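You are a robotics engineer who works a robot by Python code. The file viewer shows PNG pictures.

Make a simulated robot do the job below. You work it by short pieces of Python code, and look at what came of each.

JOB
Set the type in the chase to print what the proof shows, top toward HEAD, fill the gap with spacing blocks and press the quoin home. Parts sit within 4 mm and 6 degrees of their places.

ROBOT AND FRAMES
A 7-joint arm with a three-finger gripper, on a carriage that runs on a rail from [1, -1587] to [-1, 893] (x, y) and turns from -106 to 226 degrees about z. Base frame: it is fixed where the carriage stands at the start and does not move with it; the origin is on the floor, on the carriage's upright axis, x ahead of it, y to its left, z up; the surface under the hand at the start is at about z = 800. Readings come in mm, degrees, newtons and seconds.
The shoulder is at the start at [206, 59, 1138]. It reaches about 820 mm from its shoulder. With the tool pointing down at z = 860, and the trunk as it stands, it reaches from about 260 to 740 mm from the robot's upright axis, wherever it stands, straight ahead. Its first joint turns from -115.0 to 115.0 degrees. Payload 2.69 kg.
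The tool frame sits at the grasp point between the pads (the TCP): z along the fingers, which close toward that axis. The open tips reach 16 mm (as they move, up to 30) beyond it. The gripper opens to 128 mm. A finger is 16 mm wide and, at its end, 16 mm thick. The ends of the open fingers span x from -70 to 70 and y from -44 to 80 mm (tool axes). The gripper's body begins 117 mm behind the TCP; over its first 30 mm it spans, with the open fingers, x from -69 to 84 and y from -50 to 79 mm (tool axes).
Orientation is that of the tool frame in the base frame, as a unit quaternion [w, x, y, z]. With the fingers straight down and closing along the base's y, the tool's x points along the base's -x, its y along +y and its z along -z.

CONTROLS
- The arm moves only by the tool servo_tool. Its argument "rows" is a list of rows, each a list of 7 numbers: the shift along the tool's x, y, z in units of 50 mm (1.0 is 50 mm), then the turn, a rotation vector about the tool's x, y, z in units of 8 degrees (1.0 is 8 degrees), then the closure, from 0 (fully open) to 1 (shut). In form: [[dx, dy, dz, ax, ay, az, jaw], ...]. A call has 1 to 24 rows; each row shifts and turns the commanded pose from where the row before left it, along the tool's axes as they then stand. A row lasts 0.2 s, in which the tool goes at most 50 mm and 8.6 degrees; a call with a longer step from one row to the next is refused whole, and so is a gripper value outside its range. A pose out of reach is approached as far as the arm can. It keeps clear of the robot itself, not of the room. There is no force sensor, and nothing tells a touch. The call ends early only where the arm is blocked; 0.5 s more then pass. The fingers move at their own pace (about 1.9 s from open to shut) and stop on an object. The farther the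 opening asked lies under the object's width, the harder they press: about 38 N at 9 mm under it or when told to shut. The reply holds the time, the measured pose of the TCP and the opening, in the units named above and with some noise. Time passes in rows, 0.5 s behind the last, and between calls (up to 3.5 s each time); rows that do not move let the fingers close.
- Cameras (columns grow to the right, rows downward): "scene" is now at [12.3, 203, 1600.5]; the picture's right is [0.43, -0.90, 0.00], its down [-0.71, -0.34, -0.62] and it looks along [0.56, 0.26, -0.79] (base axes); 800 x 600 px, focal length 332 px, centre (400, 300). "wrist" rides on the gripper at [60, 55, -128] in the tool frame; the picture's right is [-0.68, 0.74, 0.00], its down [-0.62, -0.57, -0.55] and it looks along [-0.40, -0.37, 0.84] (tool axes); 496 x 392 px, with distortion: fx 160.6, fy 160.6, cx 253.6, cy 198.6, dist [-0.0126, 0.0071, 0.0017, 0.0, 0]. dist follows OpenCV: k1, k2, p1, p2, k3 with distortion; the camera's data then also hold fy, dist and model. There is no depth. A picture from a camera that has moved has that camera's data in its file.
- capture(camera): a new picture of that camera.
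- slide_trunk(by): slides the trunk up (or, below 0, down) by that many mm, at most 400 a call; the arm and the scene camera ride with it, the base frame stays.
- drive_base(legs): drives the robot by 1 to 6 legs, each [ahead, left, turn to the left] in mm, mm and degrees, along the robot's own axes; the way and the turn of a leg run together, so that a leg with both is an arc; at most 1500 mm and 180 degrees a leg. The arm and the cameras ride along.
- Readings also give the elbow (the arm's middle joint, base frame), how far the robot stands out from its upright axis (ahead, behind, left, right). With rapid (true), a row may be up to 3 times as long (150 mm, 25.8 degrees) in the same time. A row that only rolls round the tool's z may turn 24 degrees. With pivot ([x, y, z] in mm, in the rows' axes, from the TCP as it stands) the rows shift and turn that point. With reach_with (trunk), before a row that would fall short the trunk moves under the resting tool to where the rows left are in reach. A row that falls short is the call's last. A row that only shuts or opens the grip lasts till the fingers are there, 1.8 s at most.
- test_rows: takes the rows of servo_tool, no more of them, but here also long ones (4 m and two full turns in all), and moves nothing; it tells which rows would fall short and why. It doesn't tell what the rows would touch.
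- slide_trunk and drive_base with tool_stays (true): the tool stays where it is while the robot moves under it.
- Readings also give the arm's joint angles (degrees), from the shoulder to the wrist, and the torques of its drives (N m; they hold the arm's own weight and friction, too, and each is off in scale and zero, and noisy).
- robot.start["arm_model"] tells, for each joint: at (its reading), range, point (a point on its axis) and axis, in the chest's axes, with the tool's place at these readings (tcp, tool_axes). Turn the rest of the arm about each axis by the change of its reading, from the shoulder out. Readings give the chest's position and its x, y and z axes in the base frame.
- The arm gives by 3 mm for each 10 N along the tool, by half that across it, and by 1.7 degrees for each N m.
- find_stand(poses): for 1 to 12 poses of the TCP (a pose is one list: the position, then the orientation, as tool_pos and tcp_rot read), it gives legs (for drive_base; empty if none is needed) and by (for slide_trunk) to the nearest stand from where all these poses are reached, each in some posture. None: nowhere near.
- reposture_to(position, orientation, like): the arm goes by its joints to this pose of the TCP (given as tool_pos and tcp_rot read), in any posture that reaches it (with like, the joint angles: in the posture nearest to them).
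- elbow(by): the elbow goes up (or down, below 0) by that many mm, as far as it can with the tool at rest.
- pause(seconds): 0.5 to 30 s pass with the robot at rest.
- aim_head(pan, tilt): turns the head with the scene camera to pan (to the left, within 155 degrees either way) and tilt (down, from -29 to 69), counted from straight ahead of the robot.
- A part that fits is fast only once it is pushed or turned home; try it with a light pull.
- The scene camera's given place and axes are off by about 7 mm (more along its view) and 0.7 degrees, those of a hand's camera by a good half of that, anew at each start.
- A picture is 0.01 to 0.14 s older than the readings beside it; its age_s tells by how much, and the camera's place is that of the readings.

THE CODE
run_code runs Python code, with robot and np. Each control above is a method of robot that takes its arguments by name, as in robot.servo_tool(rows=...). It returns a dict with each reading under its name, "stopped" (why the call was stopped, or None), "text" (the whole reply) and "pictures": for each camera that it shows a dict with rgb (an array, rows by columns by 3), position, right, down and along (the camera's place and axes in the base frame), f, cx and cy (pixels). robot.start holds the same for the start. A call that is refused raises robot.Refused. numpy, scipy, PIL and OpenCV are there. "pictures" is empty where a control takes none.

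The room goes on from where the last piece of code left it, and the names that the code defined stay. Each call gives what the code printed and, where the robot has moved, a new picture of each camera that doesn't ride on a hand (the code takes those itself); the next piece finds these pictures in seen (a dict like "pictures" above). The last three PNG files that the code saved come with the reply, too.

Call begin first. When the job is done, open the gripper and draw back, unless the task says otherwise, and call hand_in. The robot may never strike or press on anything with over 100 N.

Request:
begin()

```text
The code runs in /workdir/runs/start0.
t: 0.0
tool_pos: [573.2, 144.9, 1122.6]
tcp_rot: [0.0, -0.001, 1.0, 0.0]
gripper_width: 128.0
joint angles: [-21.9, 8.9, 22.5, 77.8, -28.8, 95.4, -15.7]
joint torques: [-1.3, -0.25, -11.79, -6.44, -0.05, 0.05, 0.12]
elbow: [343.6, 89.9, 1411.5]
trunk travel left (down, up): [-775.0, 215.0]
robot x, y, heading: [-2.3, -0.1, -0.2]
stands out: [654.0, 219.0, 1103.0, 1797.0]
chest position: [-0.2, -0.4, 1158.5]
chest axes: [[1.0, 0.0, 0.0], [0.0, 1.0, 0.0], [0.0, 0.0, 1.0]]
head pan, tilt: [25.3, 52.0]
at 0 s; pictures: scene
```

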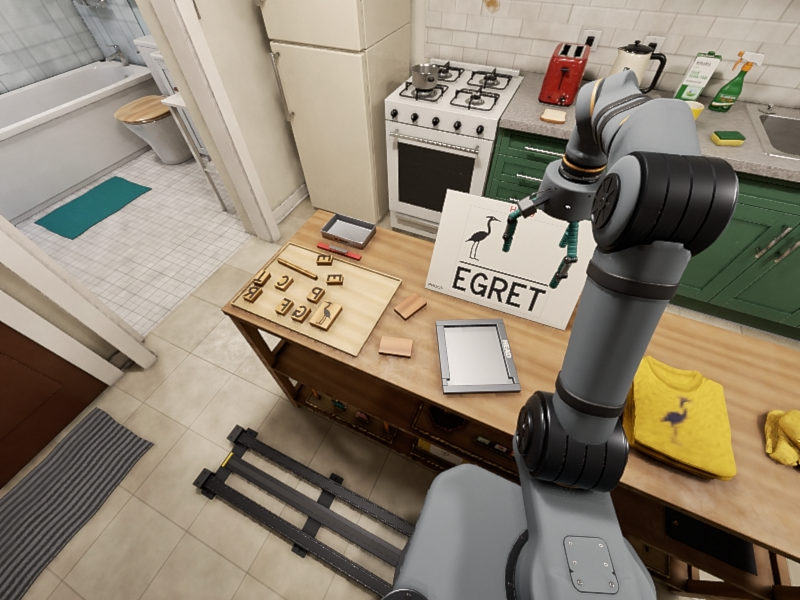

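```python
from PIL import Image
import json
print(robot.start.keys())
print(robot.start['arm_model'])
print(robot.start['text'])
p=robot.start['pictures']
for k in p: print(k,{a:b for a,b in p[k].items() if a!='rgb'})
r=robot.capture(camera='wrist')
w=r['pictures']['wrist']
print({a:b for a,b in w.items() if a!='rgb'})
Image.fromarray(w['rgb']).resize((992,784),Image.LANCZOS).save('w.png')
s=p['scene']['rgb']
Image.fromarray(s[180:420,210:610]).resize((1600,960),Image.LANCZOS).save('s.png')
```

```text
dict_keys(['stopped', 'text', 't', 'tool_pos', 'tcp_rot', 'gripper_width', 'joint angles', 'joint torques', 'elbow', 'trunk travel left (down, up)', 'robot x, y, heading', 'stands out', 'chest position', 'chest axes', 'head pan, tilt', 'pictures', 'arm_model'])
{'at': [-21.93, 8.86, 22.55, 77.8, -28.8, 95.4, -15.72], 'range': [[-112.0, 112.0], [-135.0, 135.0], [-18.0, 155.0], [2.0, 147.0], [-164.0, 164.0], [-164.0, 164.0], [-172.0, 172.0]], 'point': [[60.0, 0.0, -100.0], [205.6, 58.6, -20.0], [205.6, 58.6, 0.0], [344.5, 90.9, 251.8], [422.1, 108.9, 272.9], [574.0, 144.2, 244.5], [574.0, 144.2, 174.5]], 'axis': [[0.0, 0.0, -1.0], [0.0, 0.0, -1.0], [-0.2263, 0.9741, 0.0], [-0.2263, 0.9741, 0.0], [0.9582, 0.2226, -0.1796], [0.2346, 0.8335, -0.5002], [0.0001, 0.0, -1.0]], 'slides': [False, False, False, False, False, False, False], 'tcp': [574.0, 144.2, -35.5], 'tool_axes': [[-1.0, 0.0, -0.0001], [0.0, 1.0, -0.0001], [0.0001, 0.0, -1.0]]}
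t: 0.0
tool_pos: [573.2, 144.9, 1122.6]
tcp_rot: [0.0, -0.001, 1.0, 0.0]
gripper_width: 128.0
joint angles: [-21.9, 8.9, 22.5, 77.8, -28.8, 95.4, -15.7]
joint torques: [-1.3, -0.25, -11.79, -6.44, -0.05, 0.05, 0.12]
elbow: [343.6, 89.9, 1411.5]
trunk travel left (down, up): [-775.0, 215.0]
robot x, y, heading: [-2.3, -0.1, -0.2]
stands out: [654.0, 219.0, 1103.0, 1797.0]
chest position: [-0.2, -0.4, 1158.5]
chest axes: [[1.0, 0.0, 0.0], [0.0, 1.0, 0.0], [0.0, 0.0, 1.0]]
head pan, tilt: [25.3, 52.0]
scene {'position': array([  12.3,  203. , 1600.5]), 'right': array([ 0.4279, -0.9038,  0.    ]), 'down': array([-0.7125, -0.3374, -0.6153]), 'along': array([ 0.5561,  0.2633, -0.7883]), 'f': 332.4, 'cx': 400.0, 'cy': 300.0, 'age_s': 0.037}
wrist {'position': array([ 515.3,  197.8, 1250.4]), 'right': array([6.759e-01, 7.370e-01, 2.000e-04]), 'down': array([ 0.6162, -0.5653,  0.5485]), 'along': array([ 0.4044, -0.3705, -0.8361]), 'f': 160.6, 'cx': 253.6, 'cy': 198.6, 'fy': 160.6, 'dist': array([-0.0126,  0.0071,  0.0017,  0.    ,  0.    ]), 'model': 'radial', 'age_s': 0.025}
{'position': array([ 515.3,  197.8, 1250.4]), 'right': array([6.759e-01, 7.370e-01, 2.000e-04]), 'down': array([ 0.6162, -0.5653,  0.5485]), 'along': array([ 0.4044, -0.3705, -0.8361]), 'f': 160.6, 'cx': 253.6, 'cy': 198.6, 'fy': 160.6, 'dist': array([-0.0126,  0.0071,  0.0017,  0.    ,  0.    ]), 'model': 'radial', 'age_s': 0.025}
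at 0 s; pictures: w.png, s.png
```

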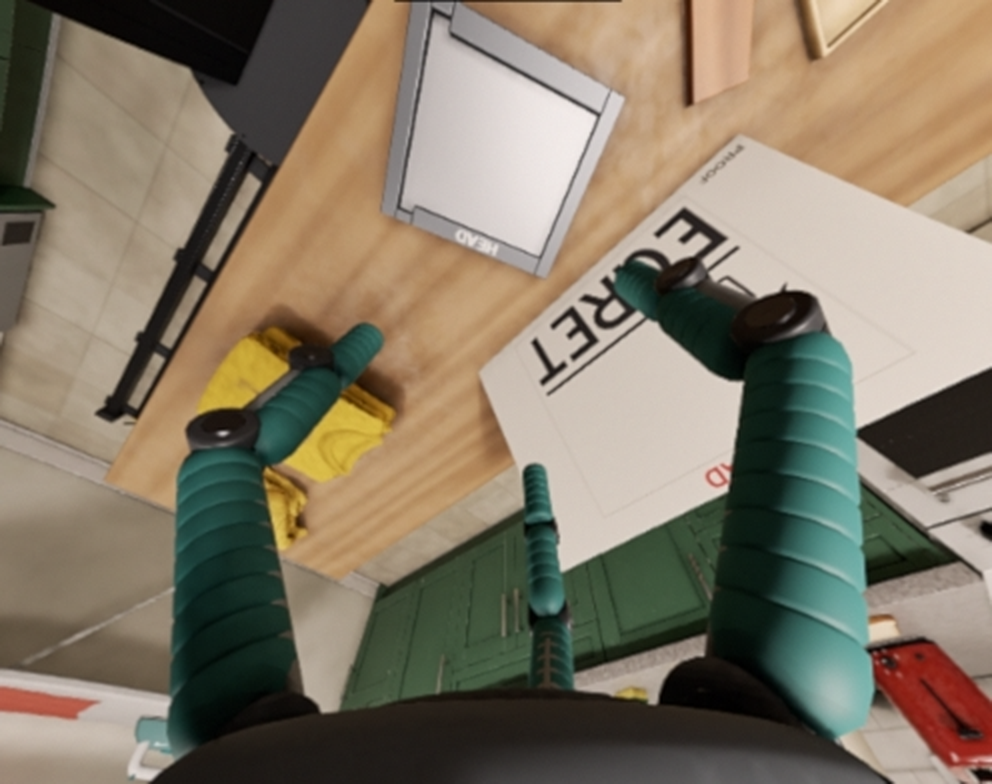

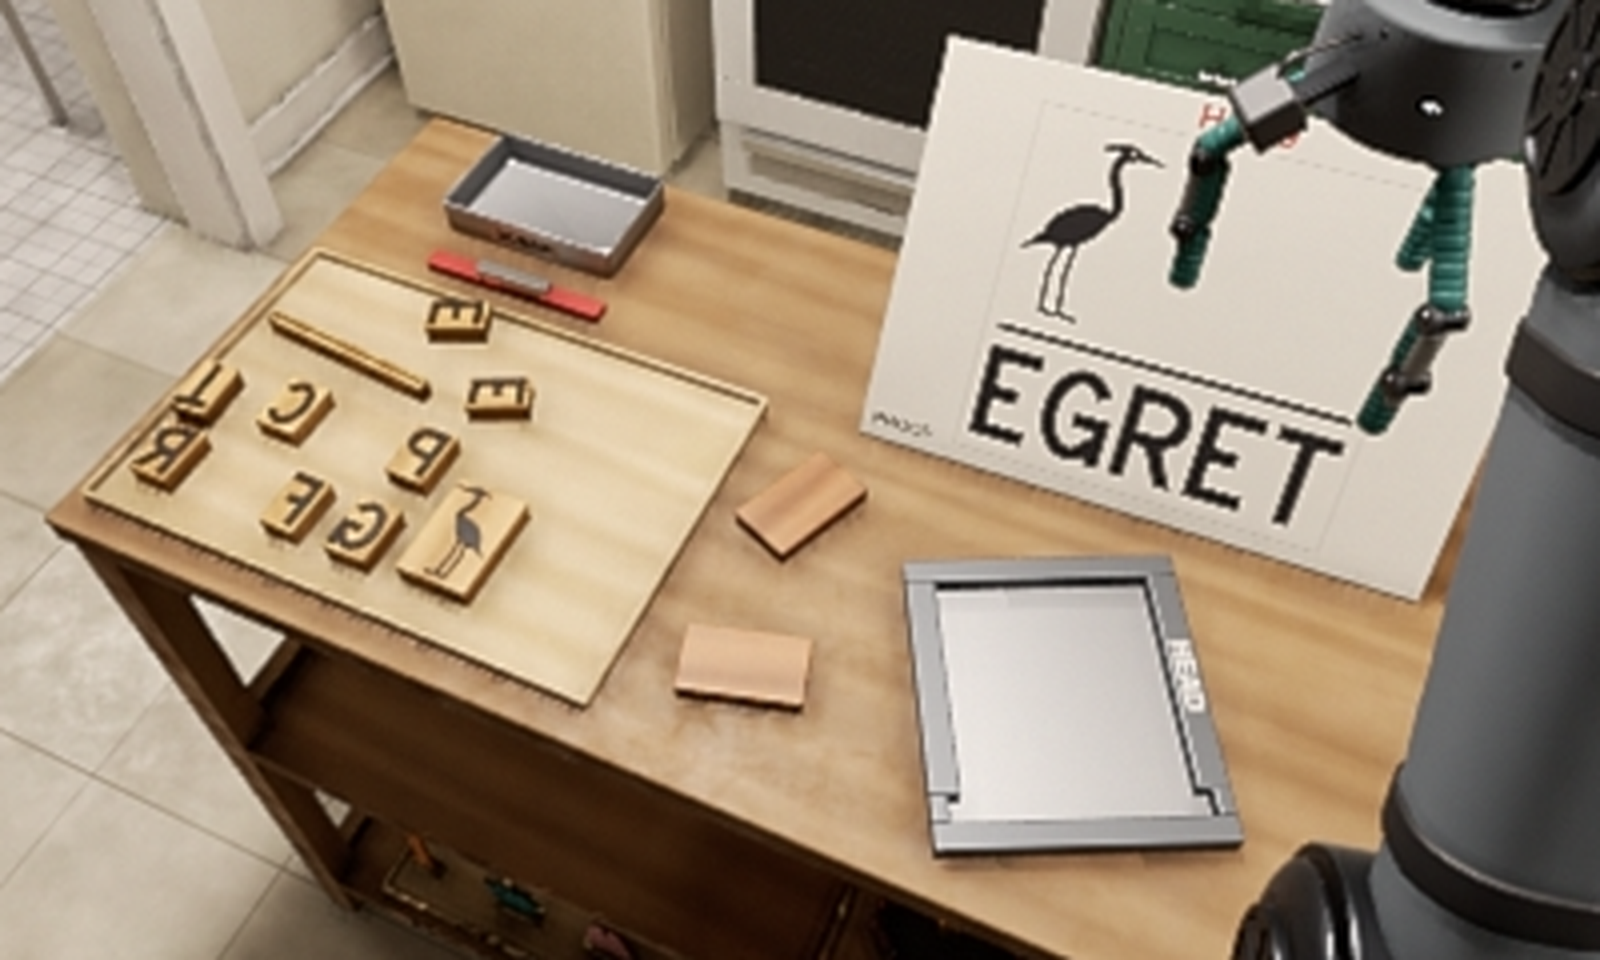

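```python
import cv2
from scipy.spatial.transform import Rotation as Rot
def q2R(q): return Rot.from_quat([q[1],q[2],q[3],q[0]]).as_matrix()
def R2q(R):
    q=Rot.from_matrix(R).as_quat(); return [q[3],q[0],q[1],q[2]]
def camR(c):
    R=np.array([c['right'],c['down'],c['along']]).T
    u,s,vt=np.linalg.svd(R); return u@vt
def proj(c,P):
    P=np.atleast_2d(P).astype(float)
    X=(P-c['position'])@camR(c)
    x=X[:,0]/X[:,2]; y=X[:,1]/X[:,2]
    if 'dist' in c:
        k1,k2,p1,p2,k3=c['dist']; r2=x*x+y*y
        rad=1+k1*r2+k2*r2**2+k3*r2**3
        x,y=x*rad+2*p1*x*y+p2*(r2+2*x*x), y*rad+p1*(r2+2*y*y)+2*p2*x*y
    uv=np.stack([c['f']*x+c['cx'],c.get('fy',c['f'])*y+c['cy']],1)
    uv[X[:,2]<=1]=-1e4
    return uv
def ray(c,u,v):
    if 'dist' in c:
        K=np.array([[c['f'],0,c['cx']],[0,c['fy'],c['cy']],[0,0,1]])
        x,y=cv2.undistortPoints(np.array([[[u,v]]],float),K,np.array(c['dist']))[0,0]
    else: x=(u-c['cx'])/c['f']; y=(v-c['cy'])/c['f']
    d=camR(c)@np.array([x,y,1]); return d/np.linalg.norm(d)
def hit(c,u,v,z):
    d=ray(c,u,v); return c['position']+d*(z-c['position'][2])/d[2]
def ortho(c,x0,x1,y0,y1,z,s=2,grid=50,name=None):
    # picture: up = +x, left = +y
    H=int((x1-x0)*s); W=int((y1-y0)*s)
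    yy,xx=np.meshgrid(y1-(np.arange(W)+.5)/s,x1-(np.arange(H)+.5)/s)
    uv=proj(c,np.stack([xx.ravel(),yy.ravel(),np.full(xx.size,z)],1)).astype(np.float32)
    im=cv2.remap(c['rgb'],uv[:,0].reshape(H,W),uv[:,1].reshape(H,W),cv2.INTER_CUBIC)
    im=np.ascontiguousarray(im)
    if grid:
        ov=im.copy()
        for x in np.arange(np.ceil(x0/grid)*grid,x1,grid):
            r=int((x1-x)*s); cv2.line(ov,(0,r),(W,r),(0,120,255),1); cv2.putText(im,str(int(x)),(2,r-2),0,0.45,(0,0,255),1);cv2.putText(ov,str(int(x)),(2,r-2),0,0.45,(0,0,255),1)
        for y in np.arange(np.ceil(y0/grid)*grid,y1,grid):
            r=int((y1-y)*s); cv2.line(ov,(r,0),(r,H),(0,120,255),1); cv2.putText(im,str(int(y)),(r+2,12),0,0.45,(0,0,255),1);cv2.putText(ov,str(int(y)),(r+2,12),0,0.45,(0,0,255),1)
        im=cv2.addWeighted(im,0.65,ov,0.35,0)
    if name: Image.fromarray(im).save(name)
    return im
S0=robot.start['pictures']['scene']
ortho(S0,250,850,0,950,810,s=1.6,name='o.png')
```

```text
at 0 s; pictures: o.png
```

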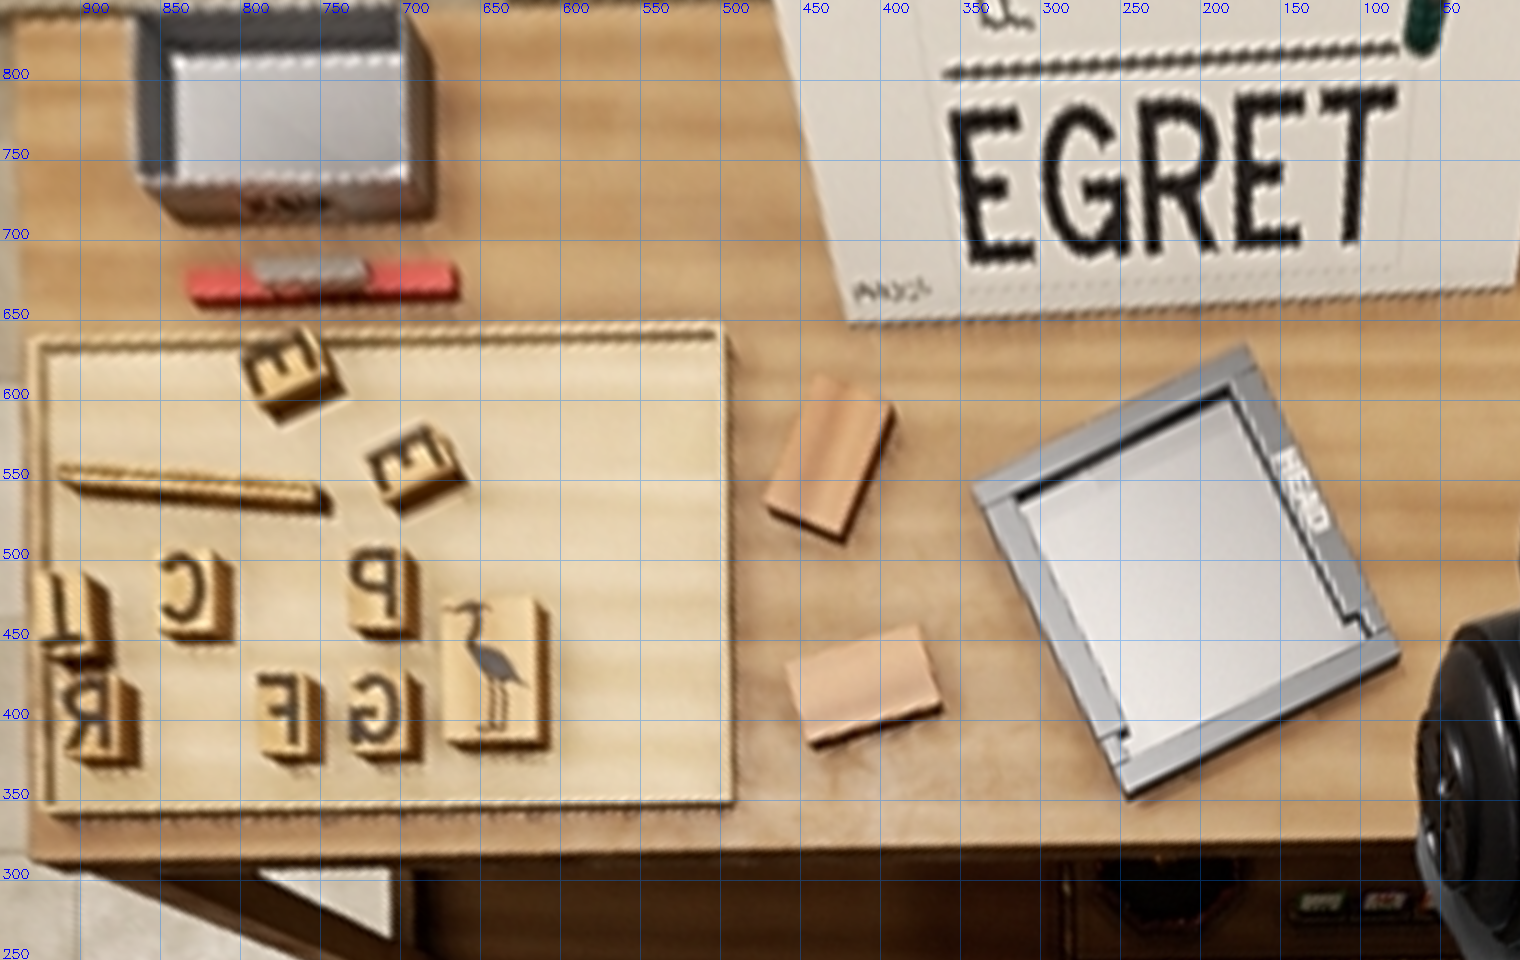

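```python
ST={'r':robot.start,'jaw':0.0}
def upd(r):
    if 'tool_pos' in r: ST['r']=r
    return r
def pos(): return np.array(ST['r']['tool_pos'],float)
def rot(): return q2R(ST['r']['tcp_rot'])
def Rdown(yaw):
    # yaw 0: tool x=-X, y=+Y, z=-Z ; yaw about base z
    return Rot.from_euler('z',yaw,degrees=True).as_matrix()@np.diag([-1.,1,-1])
def mkrows(p0,R0,p1,R1,j0,j1,step=40,astep=7.5,n=None):
    d=np.linalg.norm(p1-p0); rv=Rot.from_matrix(R0.T@R1).as_rotvec(); a=np.degrees(np.linalg.norm(rv))
    if n is None: n=int(max(1,np.ceil(d/step),np.ceil(a/astep)))
    rows=[];R=R0.copy()
    for i in range(n):
        rows.append(list(R.T@(p1-p0)/n/50)+list(np.degrees(rv)/n/8)+[j0+(j1-j0)*(i+1)/n])
        R=R@Rot.from_rotvec(rv/n).as_matrix()
    return rows
def show(r=None):
    r=r or ST['r']
    R=q2R(r['tcp_rot']); e=Rot.from_matrix(R@np.diag([-1.,1,-1])).as_euler('ZYX',degrees=True)
    print('t',r['t'],'p',r['tool_pos'],'ypr',np.round(e,1),'w',r['gripper_width'],'q',r['joint angles'],'stop',r['stopped'])
WP=[]
def cap(name=None,cam='wrist',k=2):
    r=robot.capture(camera=cam); upd(r); c=r['pictures'][cam]; c['tp']=pos(); c['tR']=rot(); c['w']=ST['r']['gripper_width']
    if cam=='wrist': WP.append(c)
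    if name:
        im=Image.fromarray(c['rgb']); im.resize((im.width*k,im.height*k),Image.LANCZOS).save(name)
    return c
r=robot.capture(camera='wrist'); print(r.keys()); print(r['text'])
ims=[]
for j in [0.5,0.75,1.0]:
    r=upd(robot.servo_tool(rows=[[0,0,0,0,0,0,j]])); show(); print(r['pictures'].keys())
    c=cap(); s=cap(cam='scene')
    a=cv2.resize(c['rgb'],None,fx=1.3,fy=1.3,interpolation=cv2.INTER_CUBIC)
    b=cv2.resize(s['rgb'][160:310,470:620],(a.shape[1],a.shape[1]),interpolation=cv2.INTER_CUBIC)
    ims.append(np.vstack([a,b]))
Image.fromarray(np.hstack(ims)).save('g.png')
print(r['text'])
```

```text
dict_keys(['stopped', 'text', 'taken', 'pictures'])
taken
t 1.1 p [573.4, 144.7, 1122.7] ypr [0.1 0.  0. ] w 64.0 q [-21.9, 8.9, 22.5, 77.8, -28.8, 95.4, -15.7] stop None
dict_keys([])
t 1.9 p [573.4, 144.7, 1122.7] ypr [0.1 0.  0. ] w 31.8 q [-21.9, 8.9, 22.5, 77.8, -28.8, 95.4, -15.7] stop None
dict_keys([])
t 2.8 p [573.4, 144.7, 1122.7] ypr [0.1 0.  0. ] w 2.3 q [-21.9, 8.9, 22.5, 77.8, -28.8, 95.4, -15.7] stop None
dict_keys([])
t: 2.8
tool_pos: [573.4, 144.7, 1122.7]
tcp_rot: [0.0, -0.001, 1.0, 0.0]
gripper_width: 2.3
joint angles: [-21.9, 8.9, 22.5, 77.8, -28.8, 95.4, -15.7]
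joint torques: [-1.22, -0.23, -11.79, -6.31, -0.07, 0.09, 0.14]
elbow: [344.0, 91.8, 1410.7]
joints allow a turn about the tool's z of: [240.0, -160.0]
trunk travel left (down, up): [-775.0, 215.0]
robot x, y, heading: [-2.3, -0.1, -0.2]
stands out: [644.0, 218.0, 1103.0, 1797.0]
chest position: [-0.2, -0.4, 1158.5]
chest axes: [[1.0, 0.0, 0.0], [0.0, 1.0, 0.0], [0.0, 0.0, 1.0]]
head pan, tilt: [25.3, 52.0]
at 3 s; pictures: scene, g.png
```

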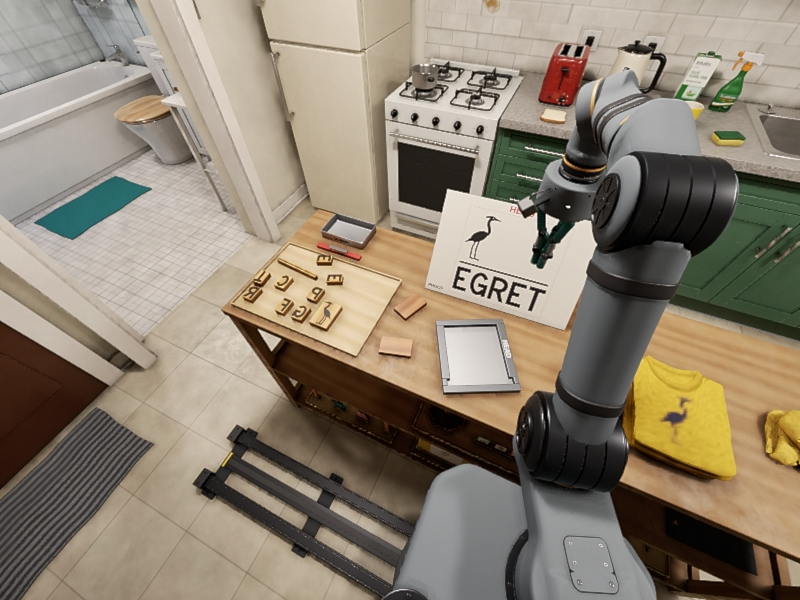

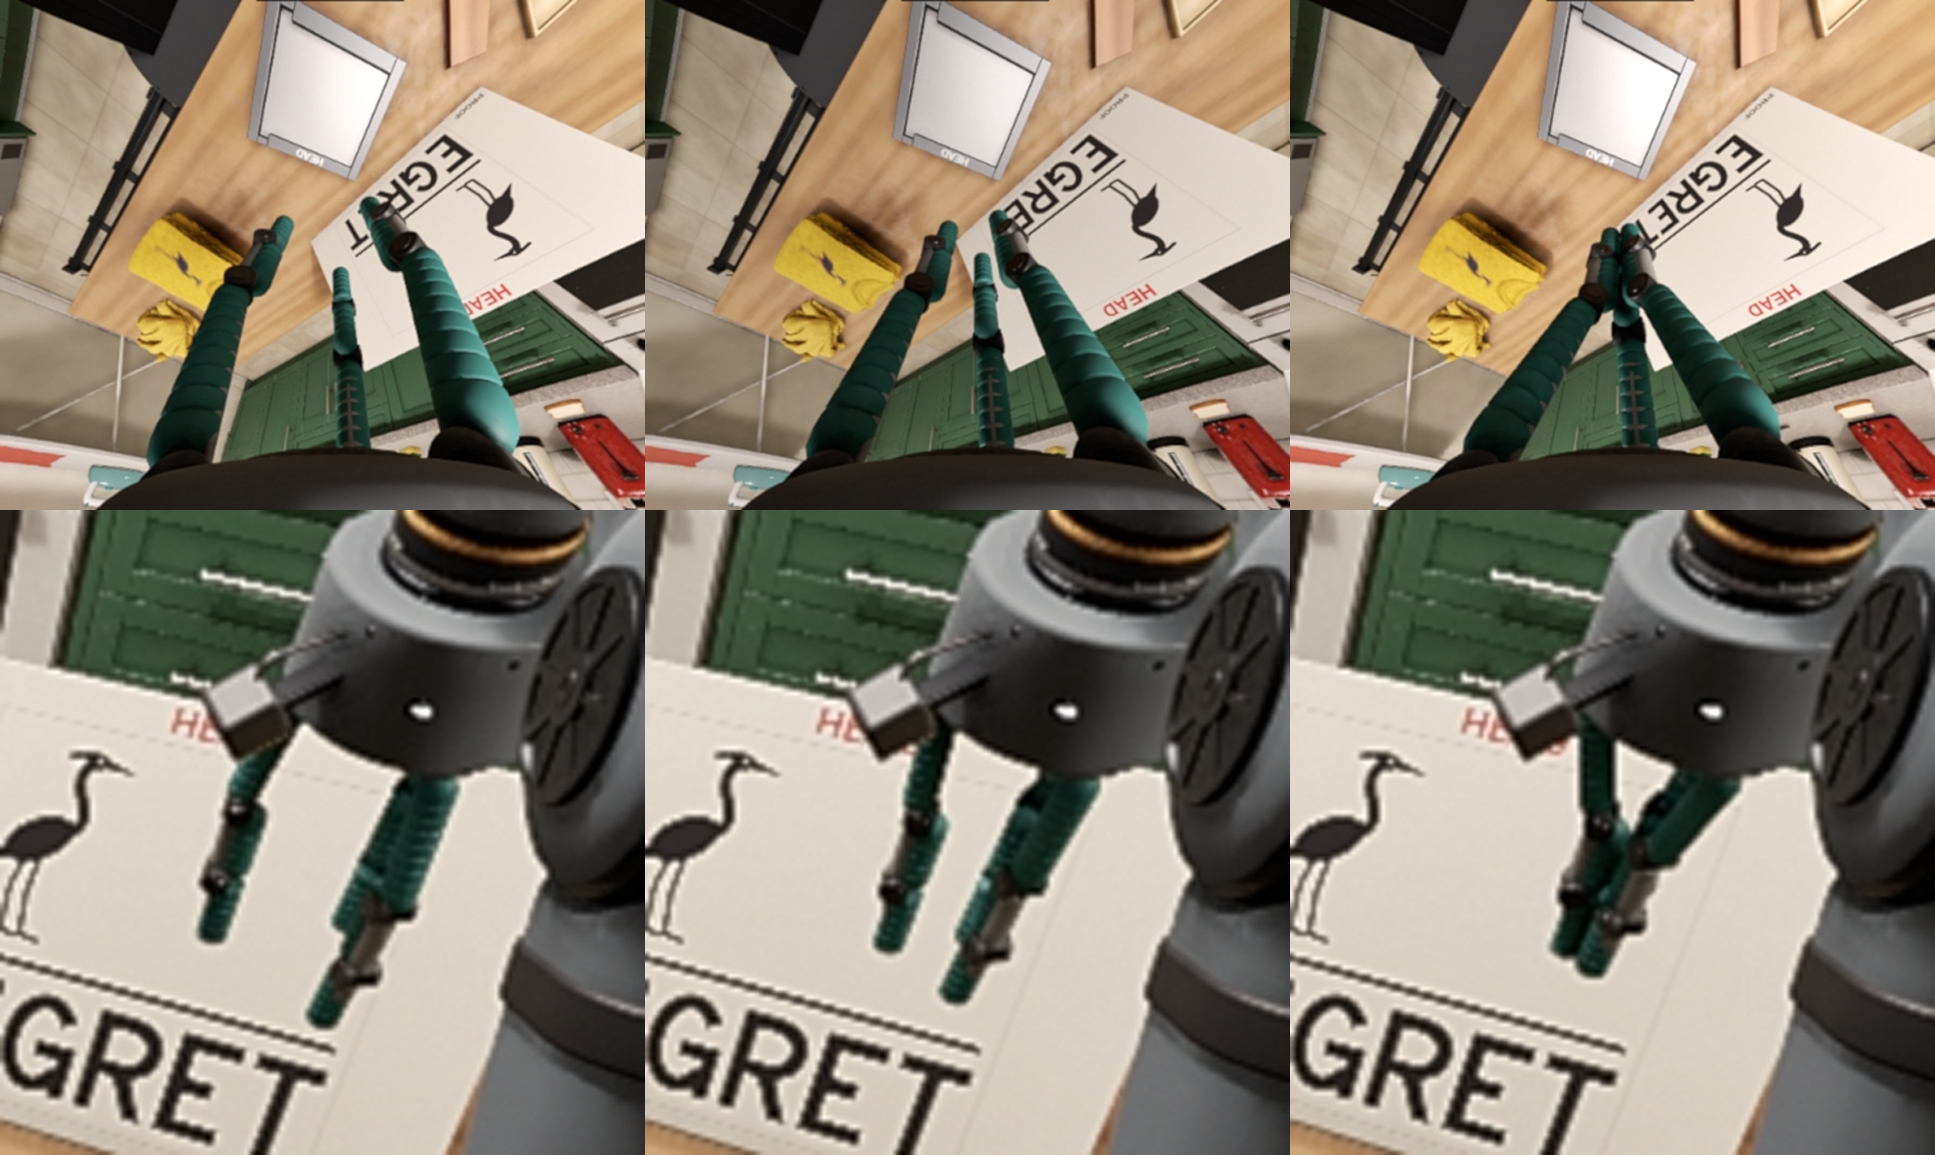

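```python
ST['jaw']=1.0
def send(rows,**k):
    r=None
    for i in range(0,len(rows),24):
        r=upd(robot.servo_tool(rows=[[float(x) for x in row] for row in rows[i:i+24]],**k))
        if r['stopped']: print('STOPPED',r['stopped']); break
    return r
def move(p,R=None,jaw=None,step=40,astep=7.5,v=True,n=None):
    p=np.array(p,float)
    if R is None: R=ST.get('R',rot())
    elif np.isscalar(R): R=Rdown(R)
    j0=ST['jaw']; j1=j0 if jaw is None else jaw
    rows=mkrows(pos(),rot(),p,R,j1,j1,step,astep,n)
    r=send(rows); ST['jaw']=j1; ST['R']=R; ST['p']=p
    if v: show(); print('   err',np.round(pos()-p,1))
    return r
move([520,170,1000],0)
c=cap('w1.png')
move([520,170,900],0)
c=cap('w2.png')
ortho(c,330,680,20,380,810,s=3,name='o.png')
```

```text
t 4.0 p [520.7, 169.5, 999.5] ypr [ 0.1 -0.1 -0.1] w 2.3 q [-29.8, 14.0, 22.2, 110.3, -14.8, 55.3, 1.2] stop None
   err [ 0.7 -0.5 -0.5]
t 5.0 p [518.8, 170.5, 898.7] ypr [ 0.  -0.1  0. ] w 2.3 q [-31.3, 16.0, 36.1, 116.3, -8.2, 31.9, 7.2] stop None
   err [-1.2  0.5 -1.3]
at 5 s; pictures: scene, w1.png, w2.png, o.png
```

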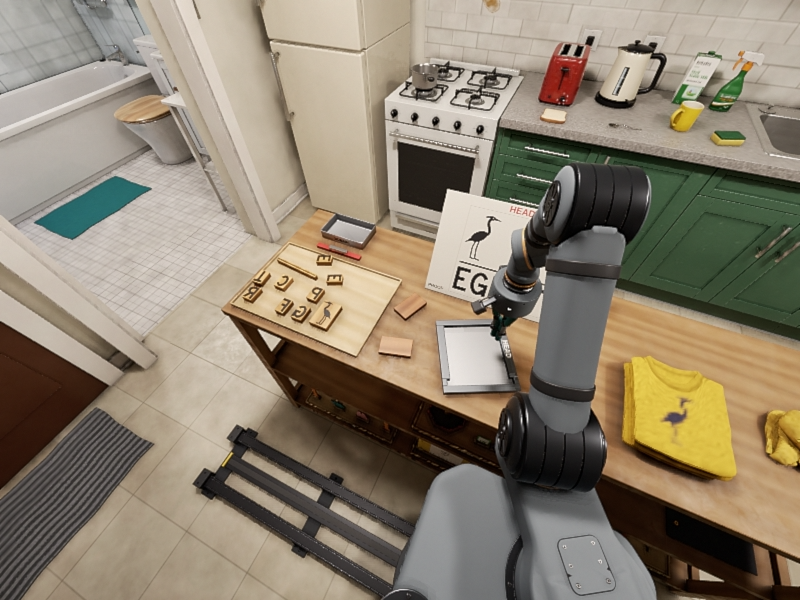

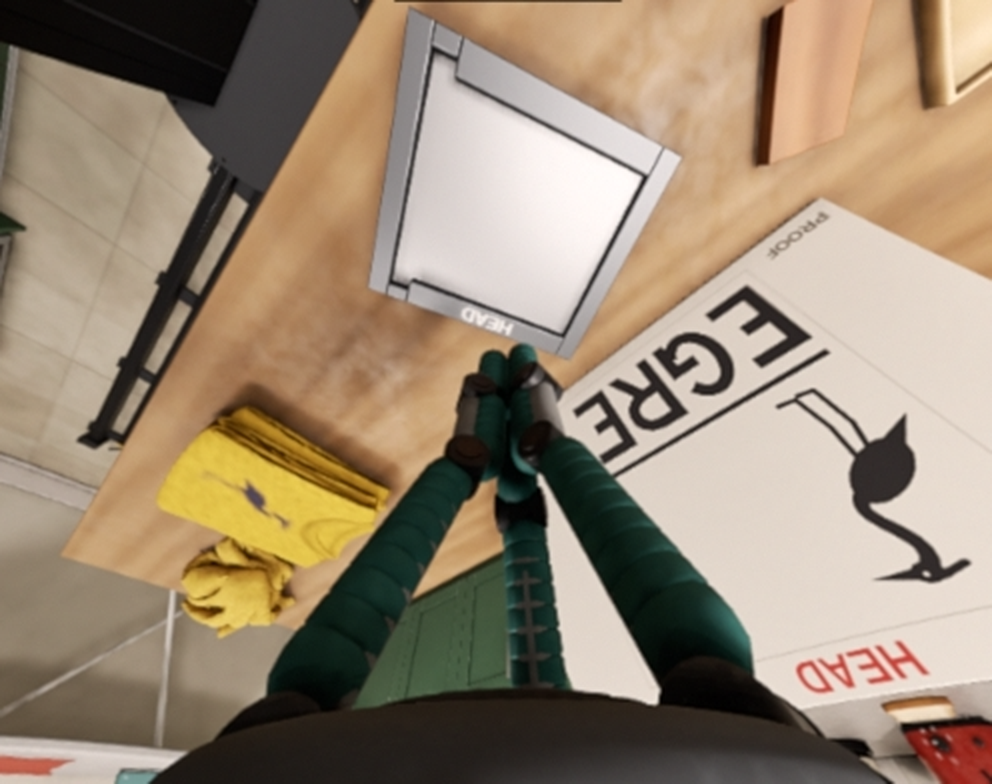

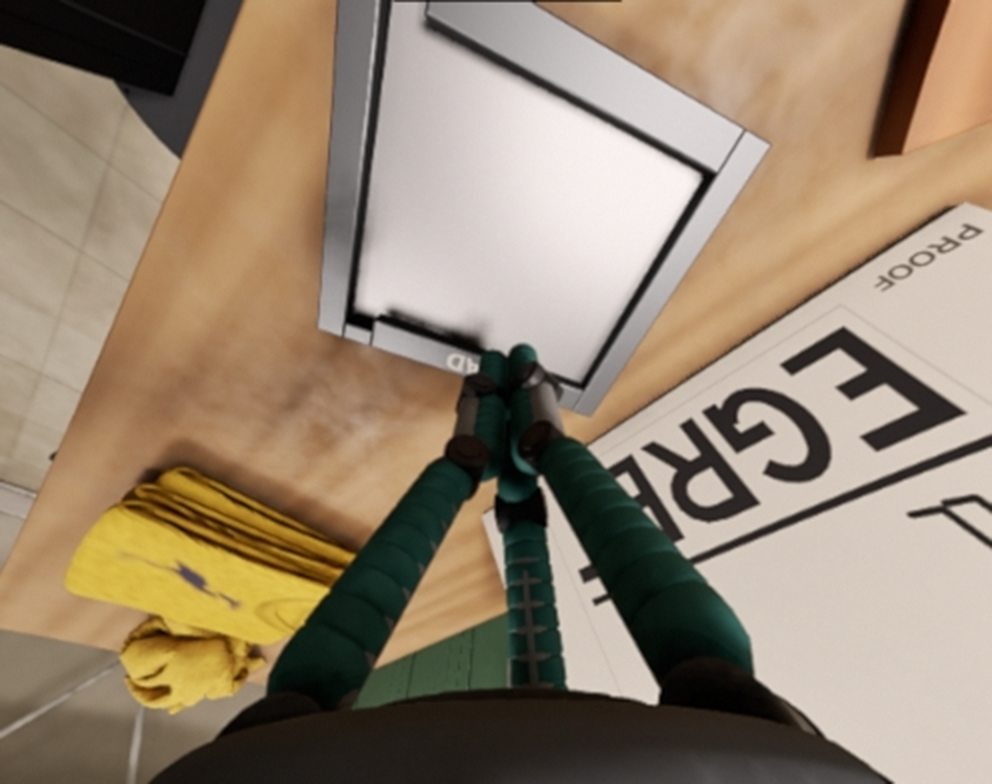

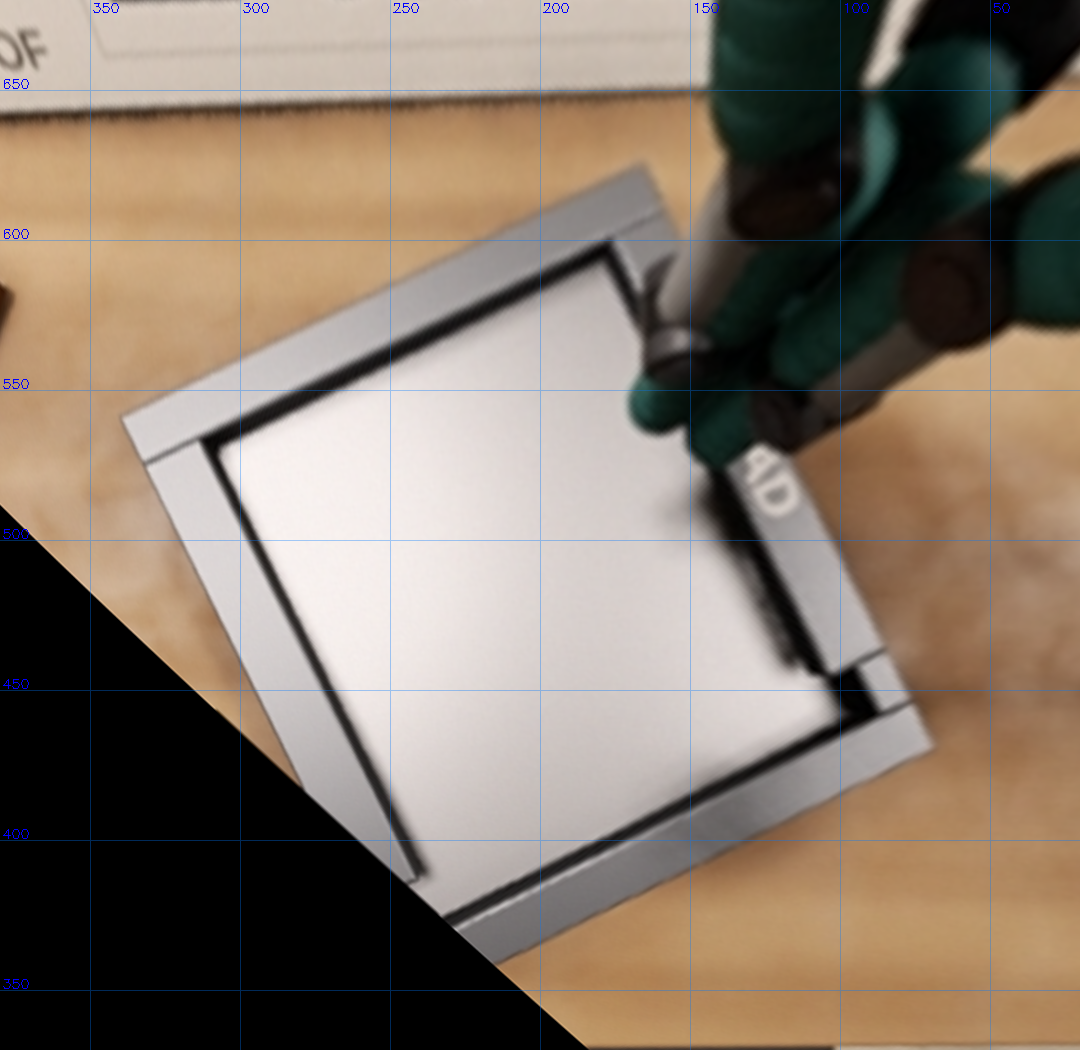

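```python
CV=[WP[-2],WP[-1]]
def campos_move(cxy,z,yaw,**k):
    R=Rdown(yaw); off=R@np.array([60,55,0.]); return move([cxy[0]-off[0],cxy[1]-off[1],z],yaw,**k)
for p,yaw in [([500,160,920],-50),([490,170,920],-100),([520,140,880],0),([540,190,920],50),([540,260,920],100),([500,270,920],140)]:
    move(p,yaw); robot.pause(seconds=0.5); CV.append(cap())
print(ST['r']['text'])
Image.fromarray(np.vstack([np.hstack([c['rgb'] for c in CV[2:5]]),np.hstack([c['rgb'] for c in CV[5:8]])])).save('a.png')
```

```text
t 6.9 p [500.9, 160.2, 921.1] ypr [-50.4   0.4  -0.2] w 2.3 q [-37.7, 26.5, 31.1, 119.0, -8.4, 35.0, 52.3] stop None
   err [0.9 0.2 1.1]
t 9.2 p [490.8, 167.2, 919.2] ypr [-99.8  -0.1   0.1] w 2.3 q [-46.2, 36.3, 31.5, 118.6, -9.1, 34.6, 101.3] stop None
   err [ 0.8 -2.8 -0.8]
t 12.8 p [520.9, 142.4, 880.2] ypr [-0.1 -0.2 -0.1] w 2.3 q [-28.0, 15.8, 38.2, 119.1, -7.0, 26.1, 6.1] stop None
   err [0.9 2.4 0.2]
t 15.2 p [538.1, 190.0, 920.9] ypr [50.4  0.2  0.2] w 2.3 q [-22.8, 1.7, 35.5, 109.3, -10.6, 41.0, -39.9] stop None
   err [-1.9  0.   0.9]
t 17.5 p [540.3, 259.4, 919.4] ypr [99.8 -0.1 -0.1] w 2.3 q [-21.5, -9.6, 40.2, 99.3, -12.3, 46.9, -80.7] stop None
   err [ 0.3 -0.6 -0.6]
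t 19.6 p [500.9, 270.7, 921.0] ypr [140.1   0.2  -0.2] w 2.3 q [-21.6, -14.2, 36.1, 108.0, -10.7, 41.5, -115.1] stop None
   err [0.9 0.7 1. ]
t: 19.6
tool_pos: [500.9, 270.7, 921.0]
tcp_rot: [-0.001, 0.94, -0.341, 0.002]
gripper_width: 2.3
joint angles: [-21.6, -14.2, 36.1, 108.0, -10.7, 41.5, -115.1]
joint torques: [-1.2, -0.33, -12.32, -4.85, -0.02, 0.15, 0.11]
elbow: [367.1, 173.8, 1368.0]
joints allow a turn about the tool's z of: [310.0, -60.0]
trunk travel left (down, up): [-775.0, 215.0]
robot x, y, heading: [-2.3, -0.1, -0.2]
stands out: [571.0, 219.0, 1103.0, 1797.0]
chest position: [-0.2, -0.2, 1157.0]
chest axes: [[1.0, 0.0, -0.0001], [0.0, 1.0, 0.0002], [0.0001, -0.0002, 1.0]]
head pan, tilt: [25.3, 52.0]
at 20 s; pictures: scene, a.png
```

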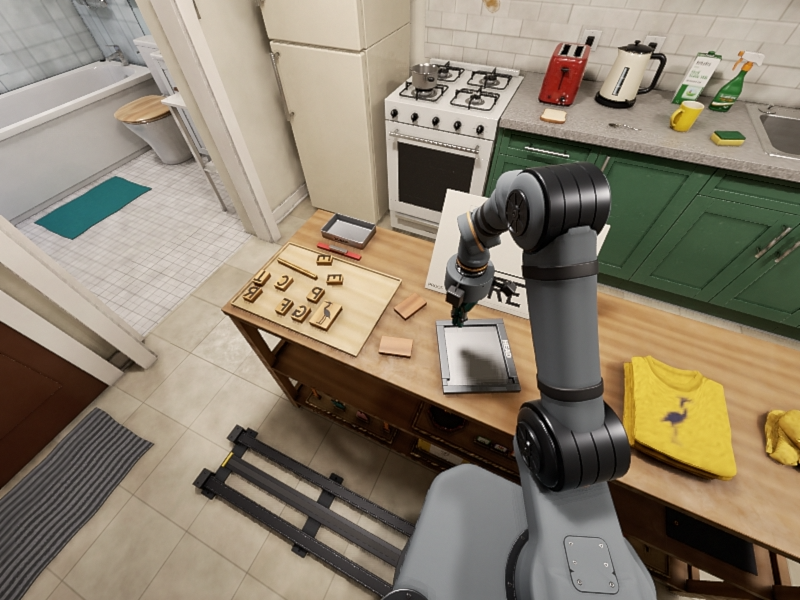

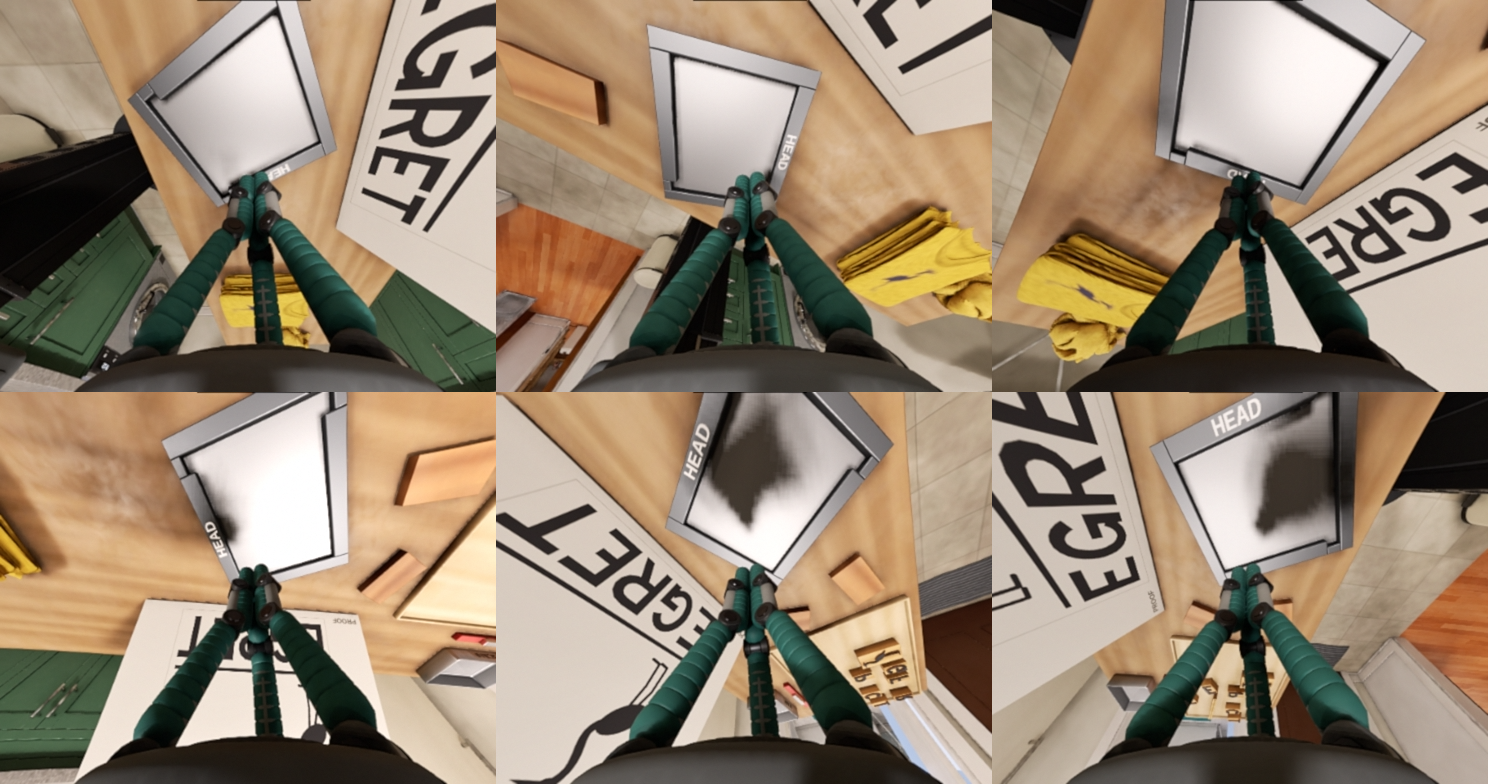

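```python
def tilt(yaw,axis,deg):
    return Rot.from_rotvec(np.radians(deg)*np.array(axis,float)/np.linalg.norm(axis)).as_matrix()@Rdown(yaw)
move([520,200,940],40)
r0=pos(); upd(robot.servo_tool(rows=[[0,0,0,0,0,0,1]])); print(pos()-r0)
for p,R in [([520,200,900],tilt(40,[0,1,0],-25)),([490,190,910],tilt(0,[1,0,0],-25)),([510,170,920],tilt(0,[1,0,0],25)),([480,190,930],tilt(-40,[0,1,0],15))]:
    move(p,R); robot.pause(seconds=0.5); CV.append(cap())
move([490,190,960],0)
Image.fromarray(np.vstack([np.hstack([c['rgb'] for c in CV[8:10]]),np.hstack([c['rgb'] for c in CV[10:12]])])).save('a.png')
for c in CV:
    print(np.round(c['tR'].T@(c['position']-c['tp']),1), np.round(c['tR'].T@c['along'],4),np.round(c['tR'].T@c['right'],4))
```

```text
t 23.3 p [519.5, 200.3, 939.2] ypr [39.5  0.1  0.3] w 2.3 q [-26.5, 4.5, 31.0, 112.0, -10.8, 43.3, -29.2] stop None
   err [-0.5  0.3 -0.8]
[ 0.1 -0.3 -0.1]
t 25.3 p [519.9, 199.4, 901.9] ypr [ 42.9 -19.2 -17. ] w 2.3 q [-94.5, 87.4, 42.2, 111.2, -64.9, 3.8, 29.3] stop None
   err [-0.1 -0.6  1.9]
t 27.6 p [490.2, 190.7, 908.2] ypr [ -0.1   0.4 -25.2] w 2.3 q [-69.1, 45.7, 49.1, 93.1, -45.8, 61.7, 27.7] stop None
   err [ 0.2  0.7 -1.8]
t 30.0 p [510.7, 169.5, 920.1] ypr [ 0.4 -0.1 25.2] w 2.3 q [-51.2, 62.7, 40.4, 109.6, 25.3, 49.1, -56.3] stop None
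   err [ 0.7 -0.5  0.1]
t 32.2 p [480.3, 192.5, 931.1] ypr [-41.2  11.1 -10. ] w 2.3 q [-52.0, 42.2, 42.4, 95.8, -15.3, 66.4, 30.2] stop None
   err [0.3 2.5 1.1]
t 34.4 p [490.0, 187.1, 959.6] ypr [-0.2 -0.1  0.5] w 2.3 q [-58.4, 49.9, 30.1, 109.9, -11.4, 46.4, -3.9] stop None
   err [ 0.  -2.9 -0.4]
[  59.2   53.3 -128.8] [-0.4029 -0.3701  0.837 ] [-0.6784  0.7347 -0.0016]
[  57.6   53.2 -127.1] [-0.4023 -0.3719  0.8366] [-0.6765  0.7364  0.0021]
[  58.3   54.3 -127.8] [-0.4046 -0.3685  0.837 ] [-0.676   0.7368 -0.0024]
[  61.2   55.1 -128.1] [-0.405  -0.3695  0.8364] [-6.745e-01  7.382e-01 -3.000e-04]
[  58.6   53.9 -129. ] [-0.4047 -0.3722  0.8354] [-6.774e-01  7.357e-01 -4.000e-04]
[  61.1   53.1 -126.7] [-0.4048 -0.3739  0.8344] [-0.6778  0.7353  0.0008]
[  59.2   54.7 -127.5] [-0.4021 -0.3733  0.8361] [-0.6789  0.7342  0.0015]
[  59.3   55.9 -127.2] [-0.4044 -0.3717  0.8357] [-0.679   0.7341 -0.0021]
[  59.    54.  -126.2] [-0.4017 -0.3723  0.8367] [-0.678   0.735   0.0015]
[  59.3   52.5 -128.1] [-0.4063 -0.3691  0.8359] [-0.6743  0.7385 -0.0016]
[  60.4   54.9 -128.2] [-0.4045 -0.3735  0.8348] [-0.6759  0.7369  0.0021]
[  56.8   51.5 -128.2] [-0.4006 -0.3683  0.8389] [-6.766e-01  7.364e-01  2.000e-04]
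at 34 s; pictures: scene, a.png
```

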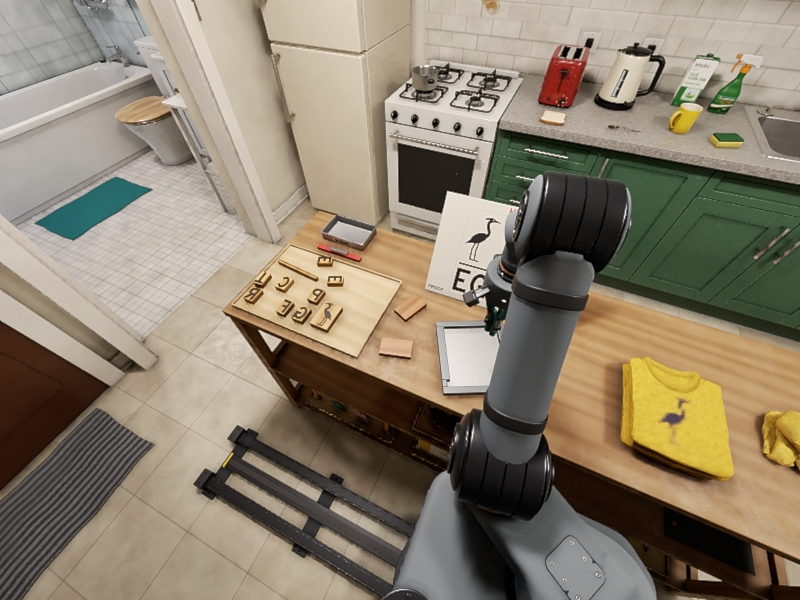

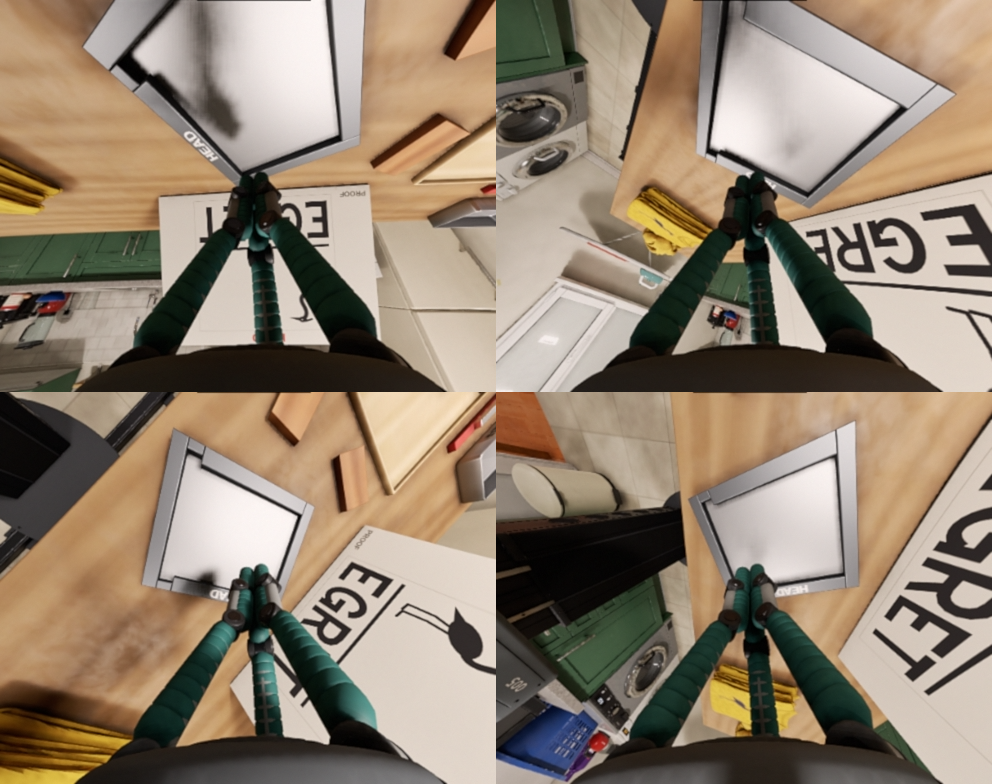

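```python
for i in range(6):
    r=upd(robot.pause(seconds=0.5)); c=robot.capture(camera='wrist')['pictures']['wrist']
    print(r['tool_pos'],r['tcp_rot'],c['position'],c['along'],r['joint angles'],r['chest position'],r['robot x, y, heading'])
print(r['text'])
```

```text
[490.3, 186.9, 959.6] [0.0, -0.003, 1.0, 0.002] [ 430.6  240.8 1087.3] [ 0.405  -0.364  -0.8387] [-58.4, 49.8, 30.0, 110.0, -11.6, 46.3, -4.1] [-1.0, 0.0, 1163.8] [-2.3, -0.1, -0.2]
[490.4, 186.7, 959.5] [0.0, -0.002, 1.0, 0.002] [ 430.9  240.7 1087.2] [ 0.4042 -0.3643 -0.839 ] [-58.3, 49.7, 30.1, 110.0, -11.6, 46.4, -4.1] [-0.9, -0.1, 1163.8] [-2.3, -0.1, -0.2]
[490.4, 186.7, 959.5] [0.0, -0.002, 1.0, 0.002] [ 430.8  240.7 1087.2] [ 0.4041 -0.3643 -0.839 ] [-58.3, 49.7, 30.1, 110.0, -11.6, 46.4, -4.1] [-0.9, -0.1, 1163.8] [-2.3, -0.1, -0.2]
[490.4, 186.7, 959.5] [0.0, -0.002, 1.0, 0.002] [ 430.8  240.7 1087.3] [ 0.4041 -0.3643 -0.839 ] [-58.3, 49.7, 30.1, 110.0, -11.6, 46.4, -4.1] [-0.9, -0.1, 1163.8] [-2.3, -0.1, -0.2]
[490.4, 186.7, 959.5] [0.0, -0.002, 1.0, 0.002] [ 430.8  240.7 1087.3] [ 0.4041 -0.3643 -0.839 ] [-58.3, 49.7, 30.1, 110.0, -11.6, 46.4, -4.1] [-0.9, -0.1, 1163.8] [-2.3, -0.1, -0.2]
[490.4, 186.7, 959.5] [0.0, -0.002, 1.0, 0.002] [ 430.8  240.7 1087.3] [ 0.4041 -0.3644 -0.8389] [-58.3, 49.7, 30.1, 110.0, -11.6, 46.4, -4.1] [-0.9, -0.1, 1163.8] [-2.3, -0.1, -0.2]
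t: 37.4
tool_pos: [490.4, 186.7, 959.5]
tcp_rot: [0.0, -0.002, 1.0, 0.002]
gripper_width: 2.3
joint angles: [-58.3, 49.7, 30.1, 110.0, -11.6, 46.4, -4.1]
joint torques: [-1.38, -0.09, -11.8, -5.06, -0.03, 0.11, 0.14]
elbow: [315.6, 161.1, 1394.2]
trunk travel left (down, up): [-780.0, 210.0]
robot x, y, heading: [-2.3, -0.1, -0.2]
stands out: [559.0, 219.0, 1103.0, 1797.0]
chest position: [-0.9, -0.1, 1163.8]
chest axes: [[1.0, 0.0, 0.0], [0.0, 1.0, 0.0], [0.0, 0.0, 1.0]]
head pan, tilt: [25.3, 52.0]
at 37 s; pictures: scene
```

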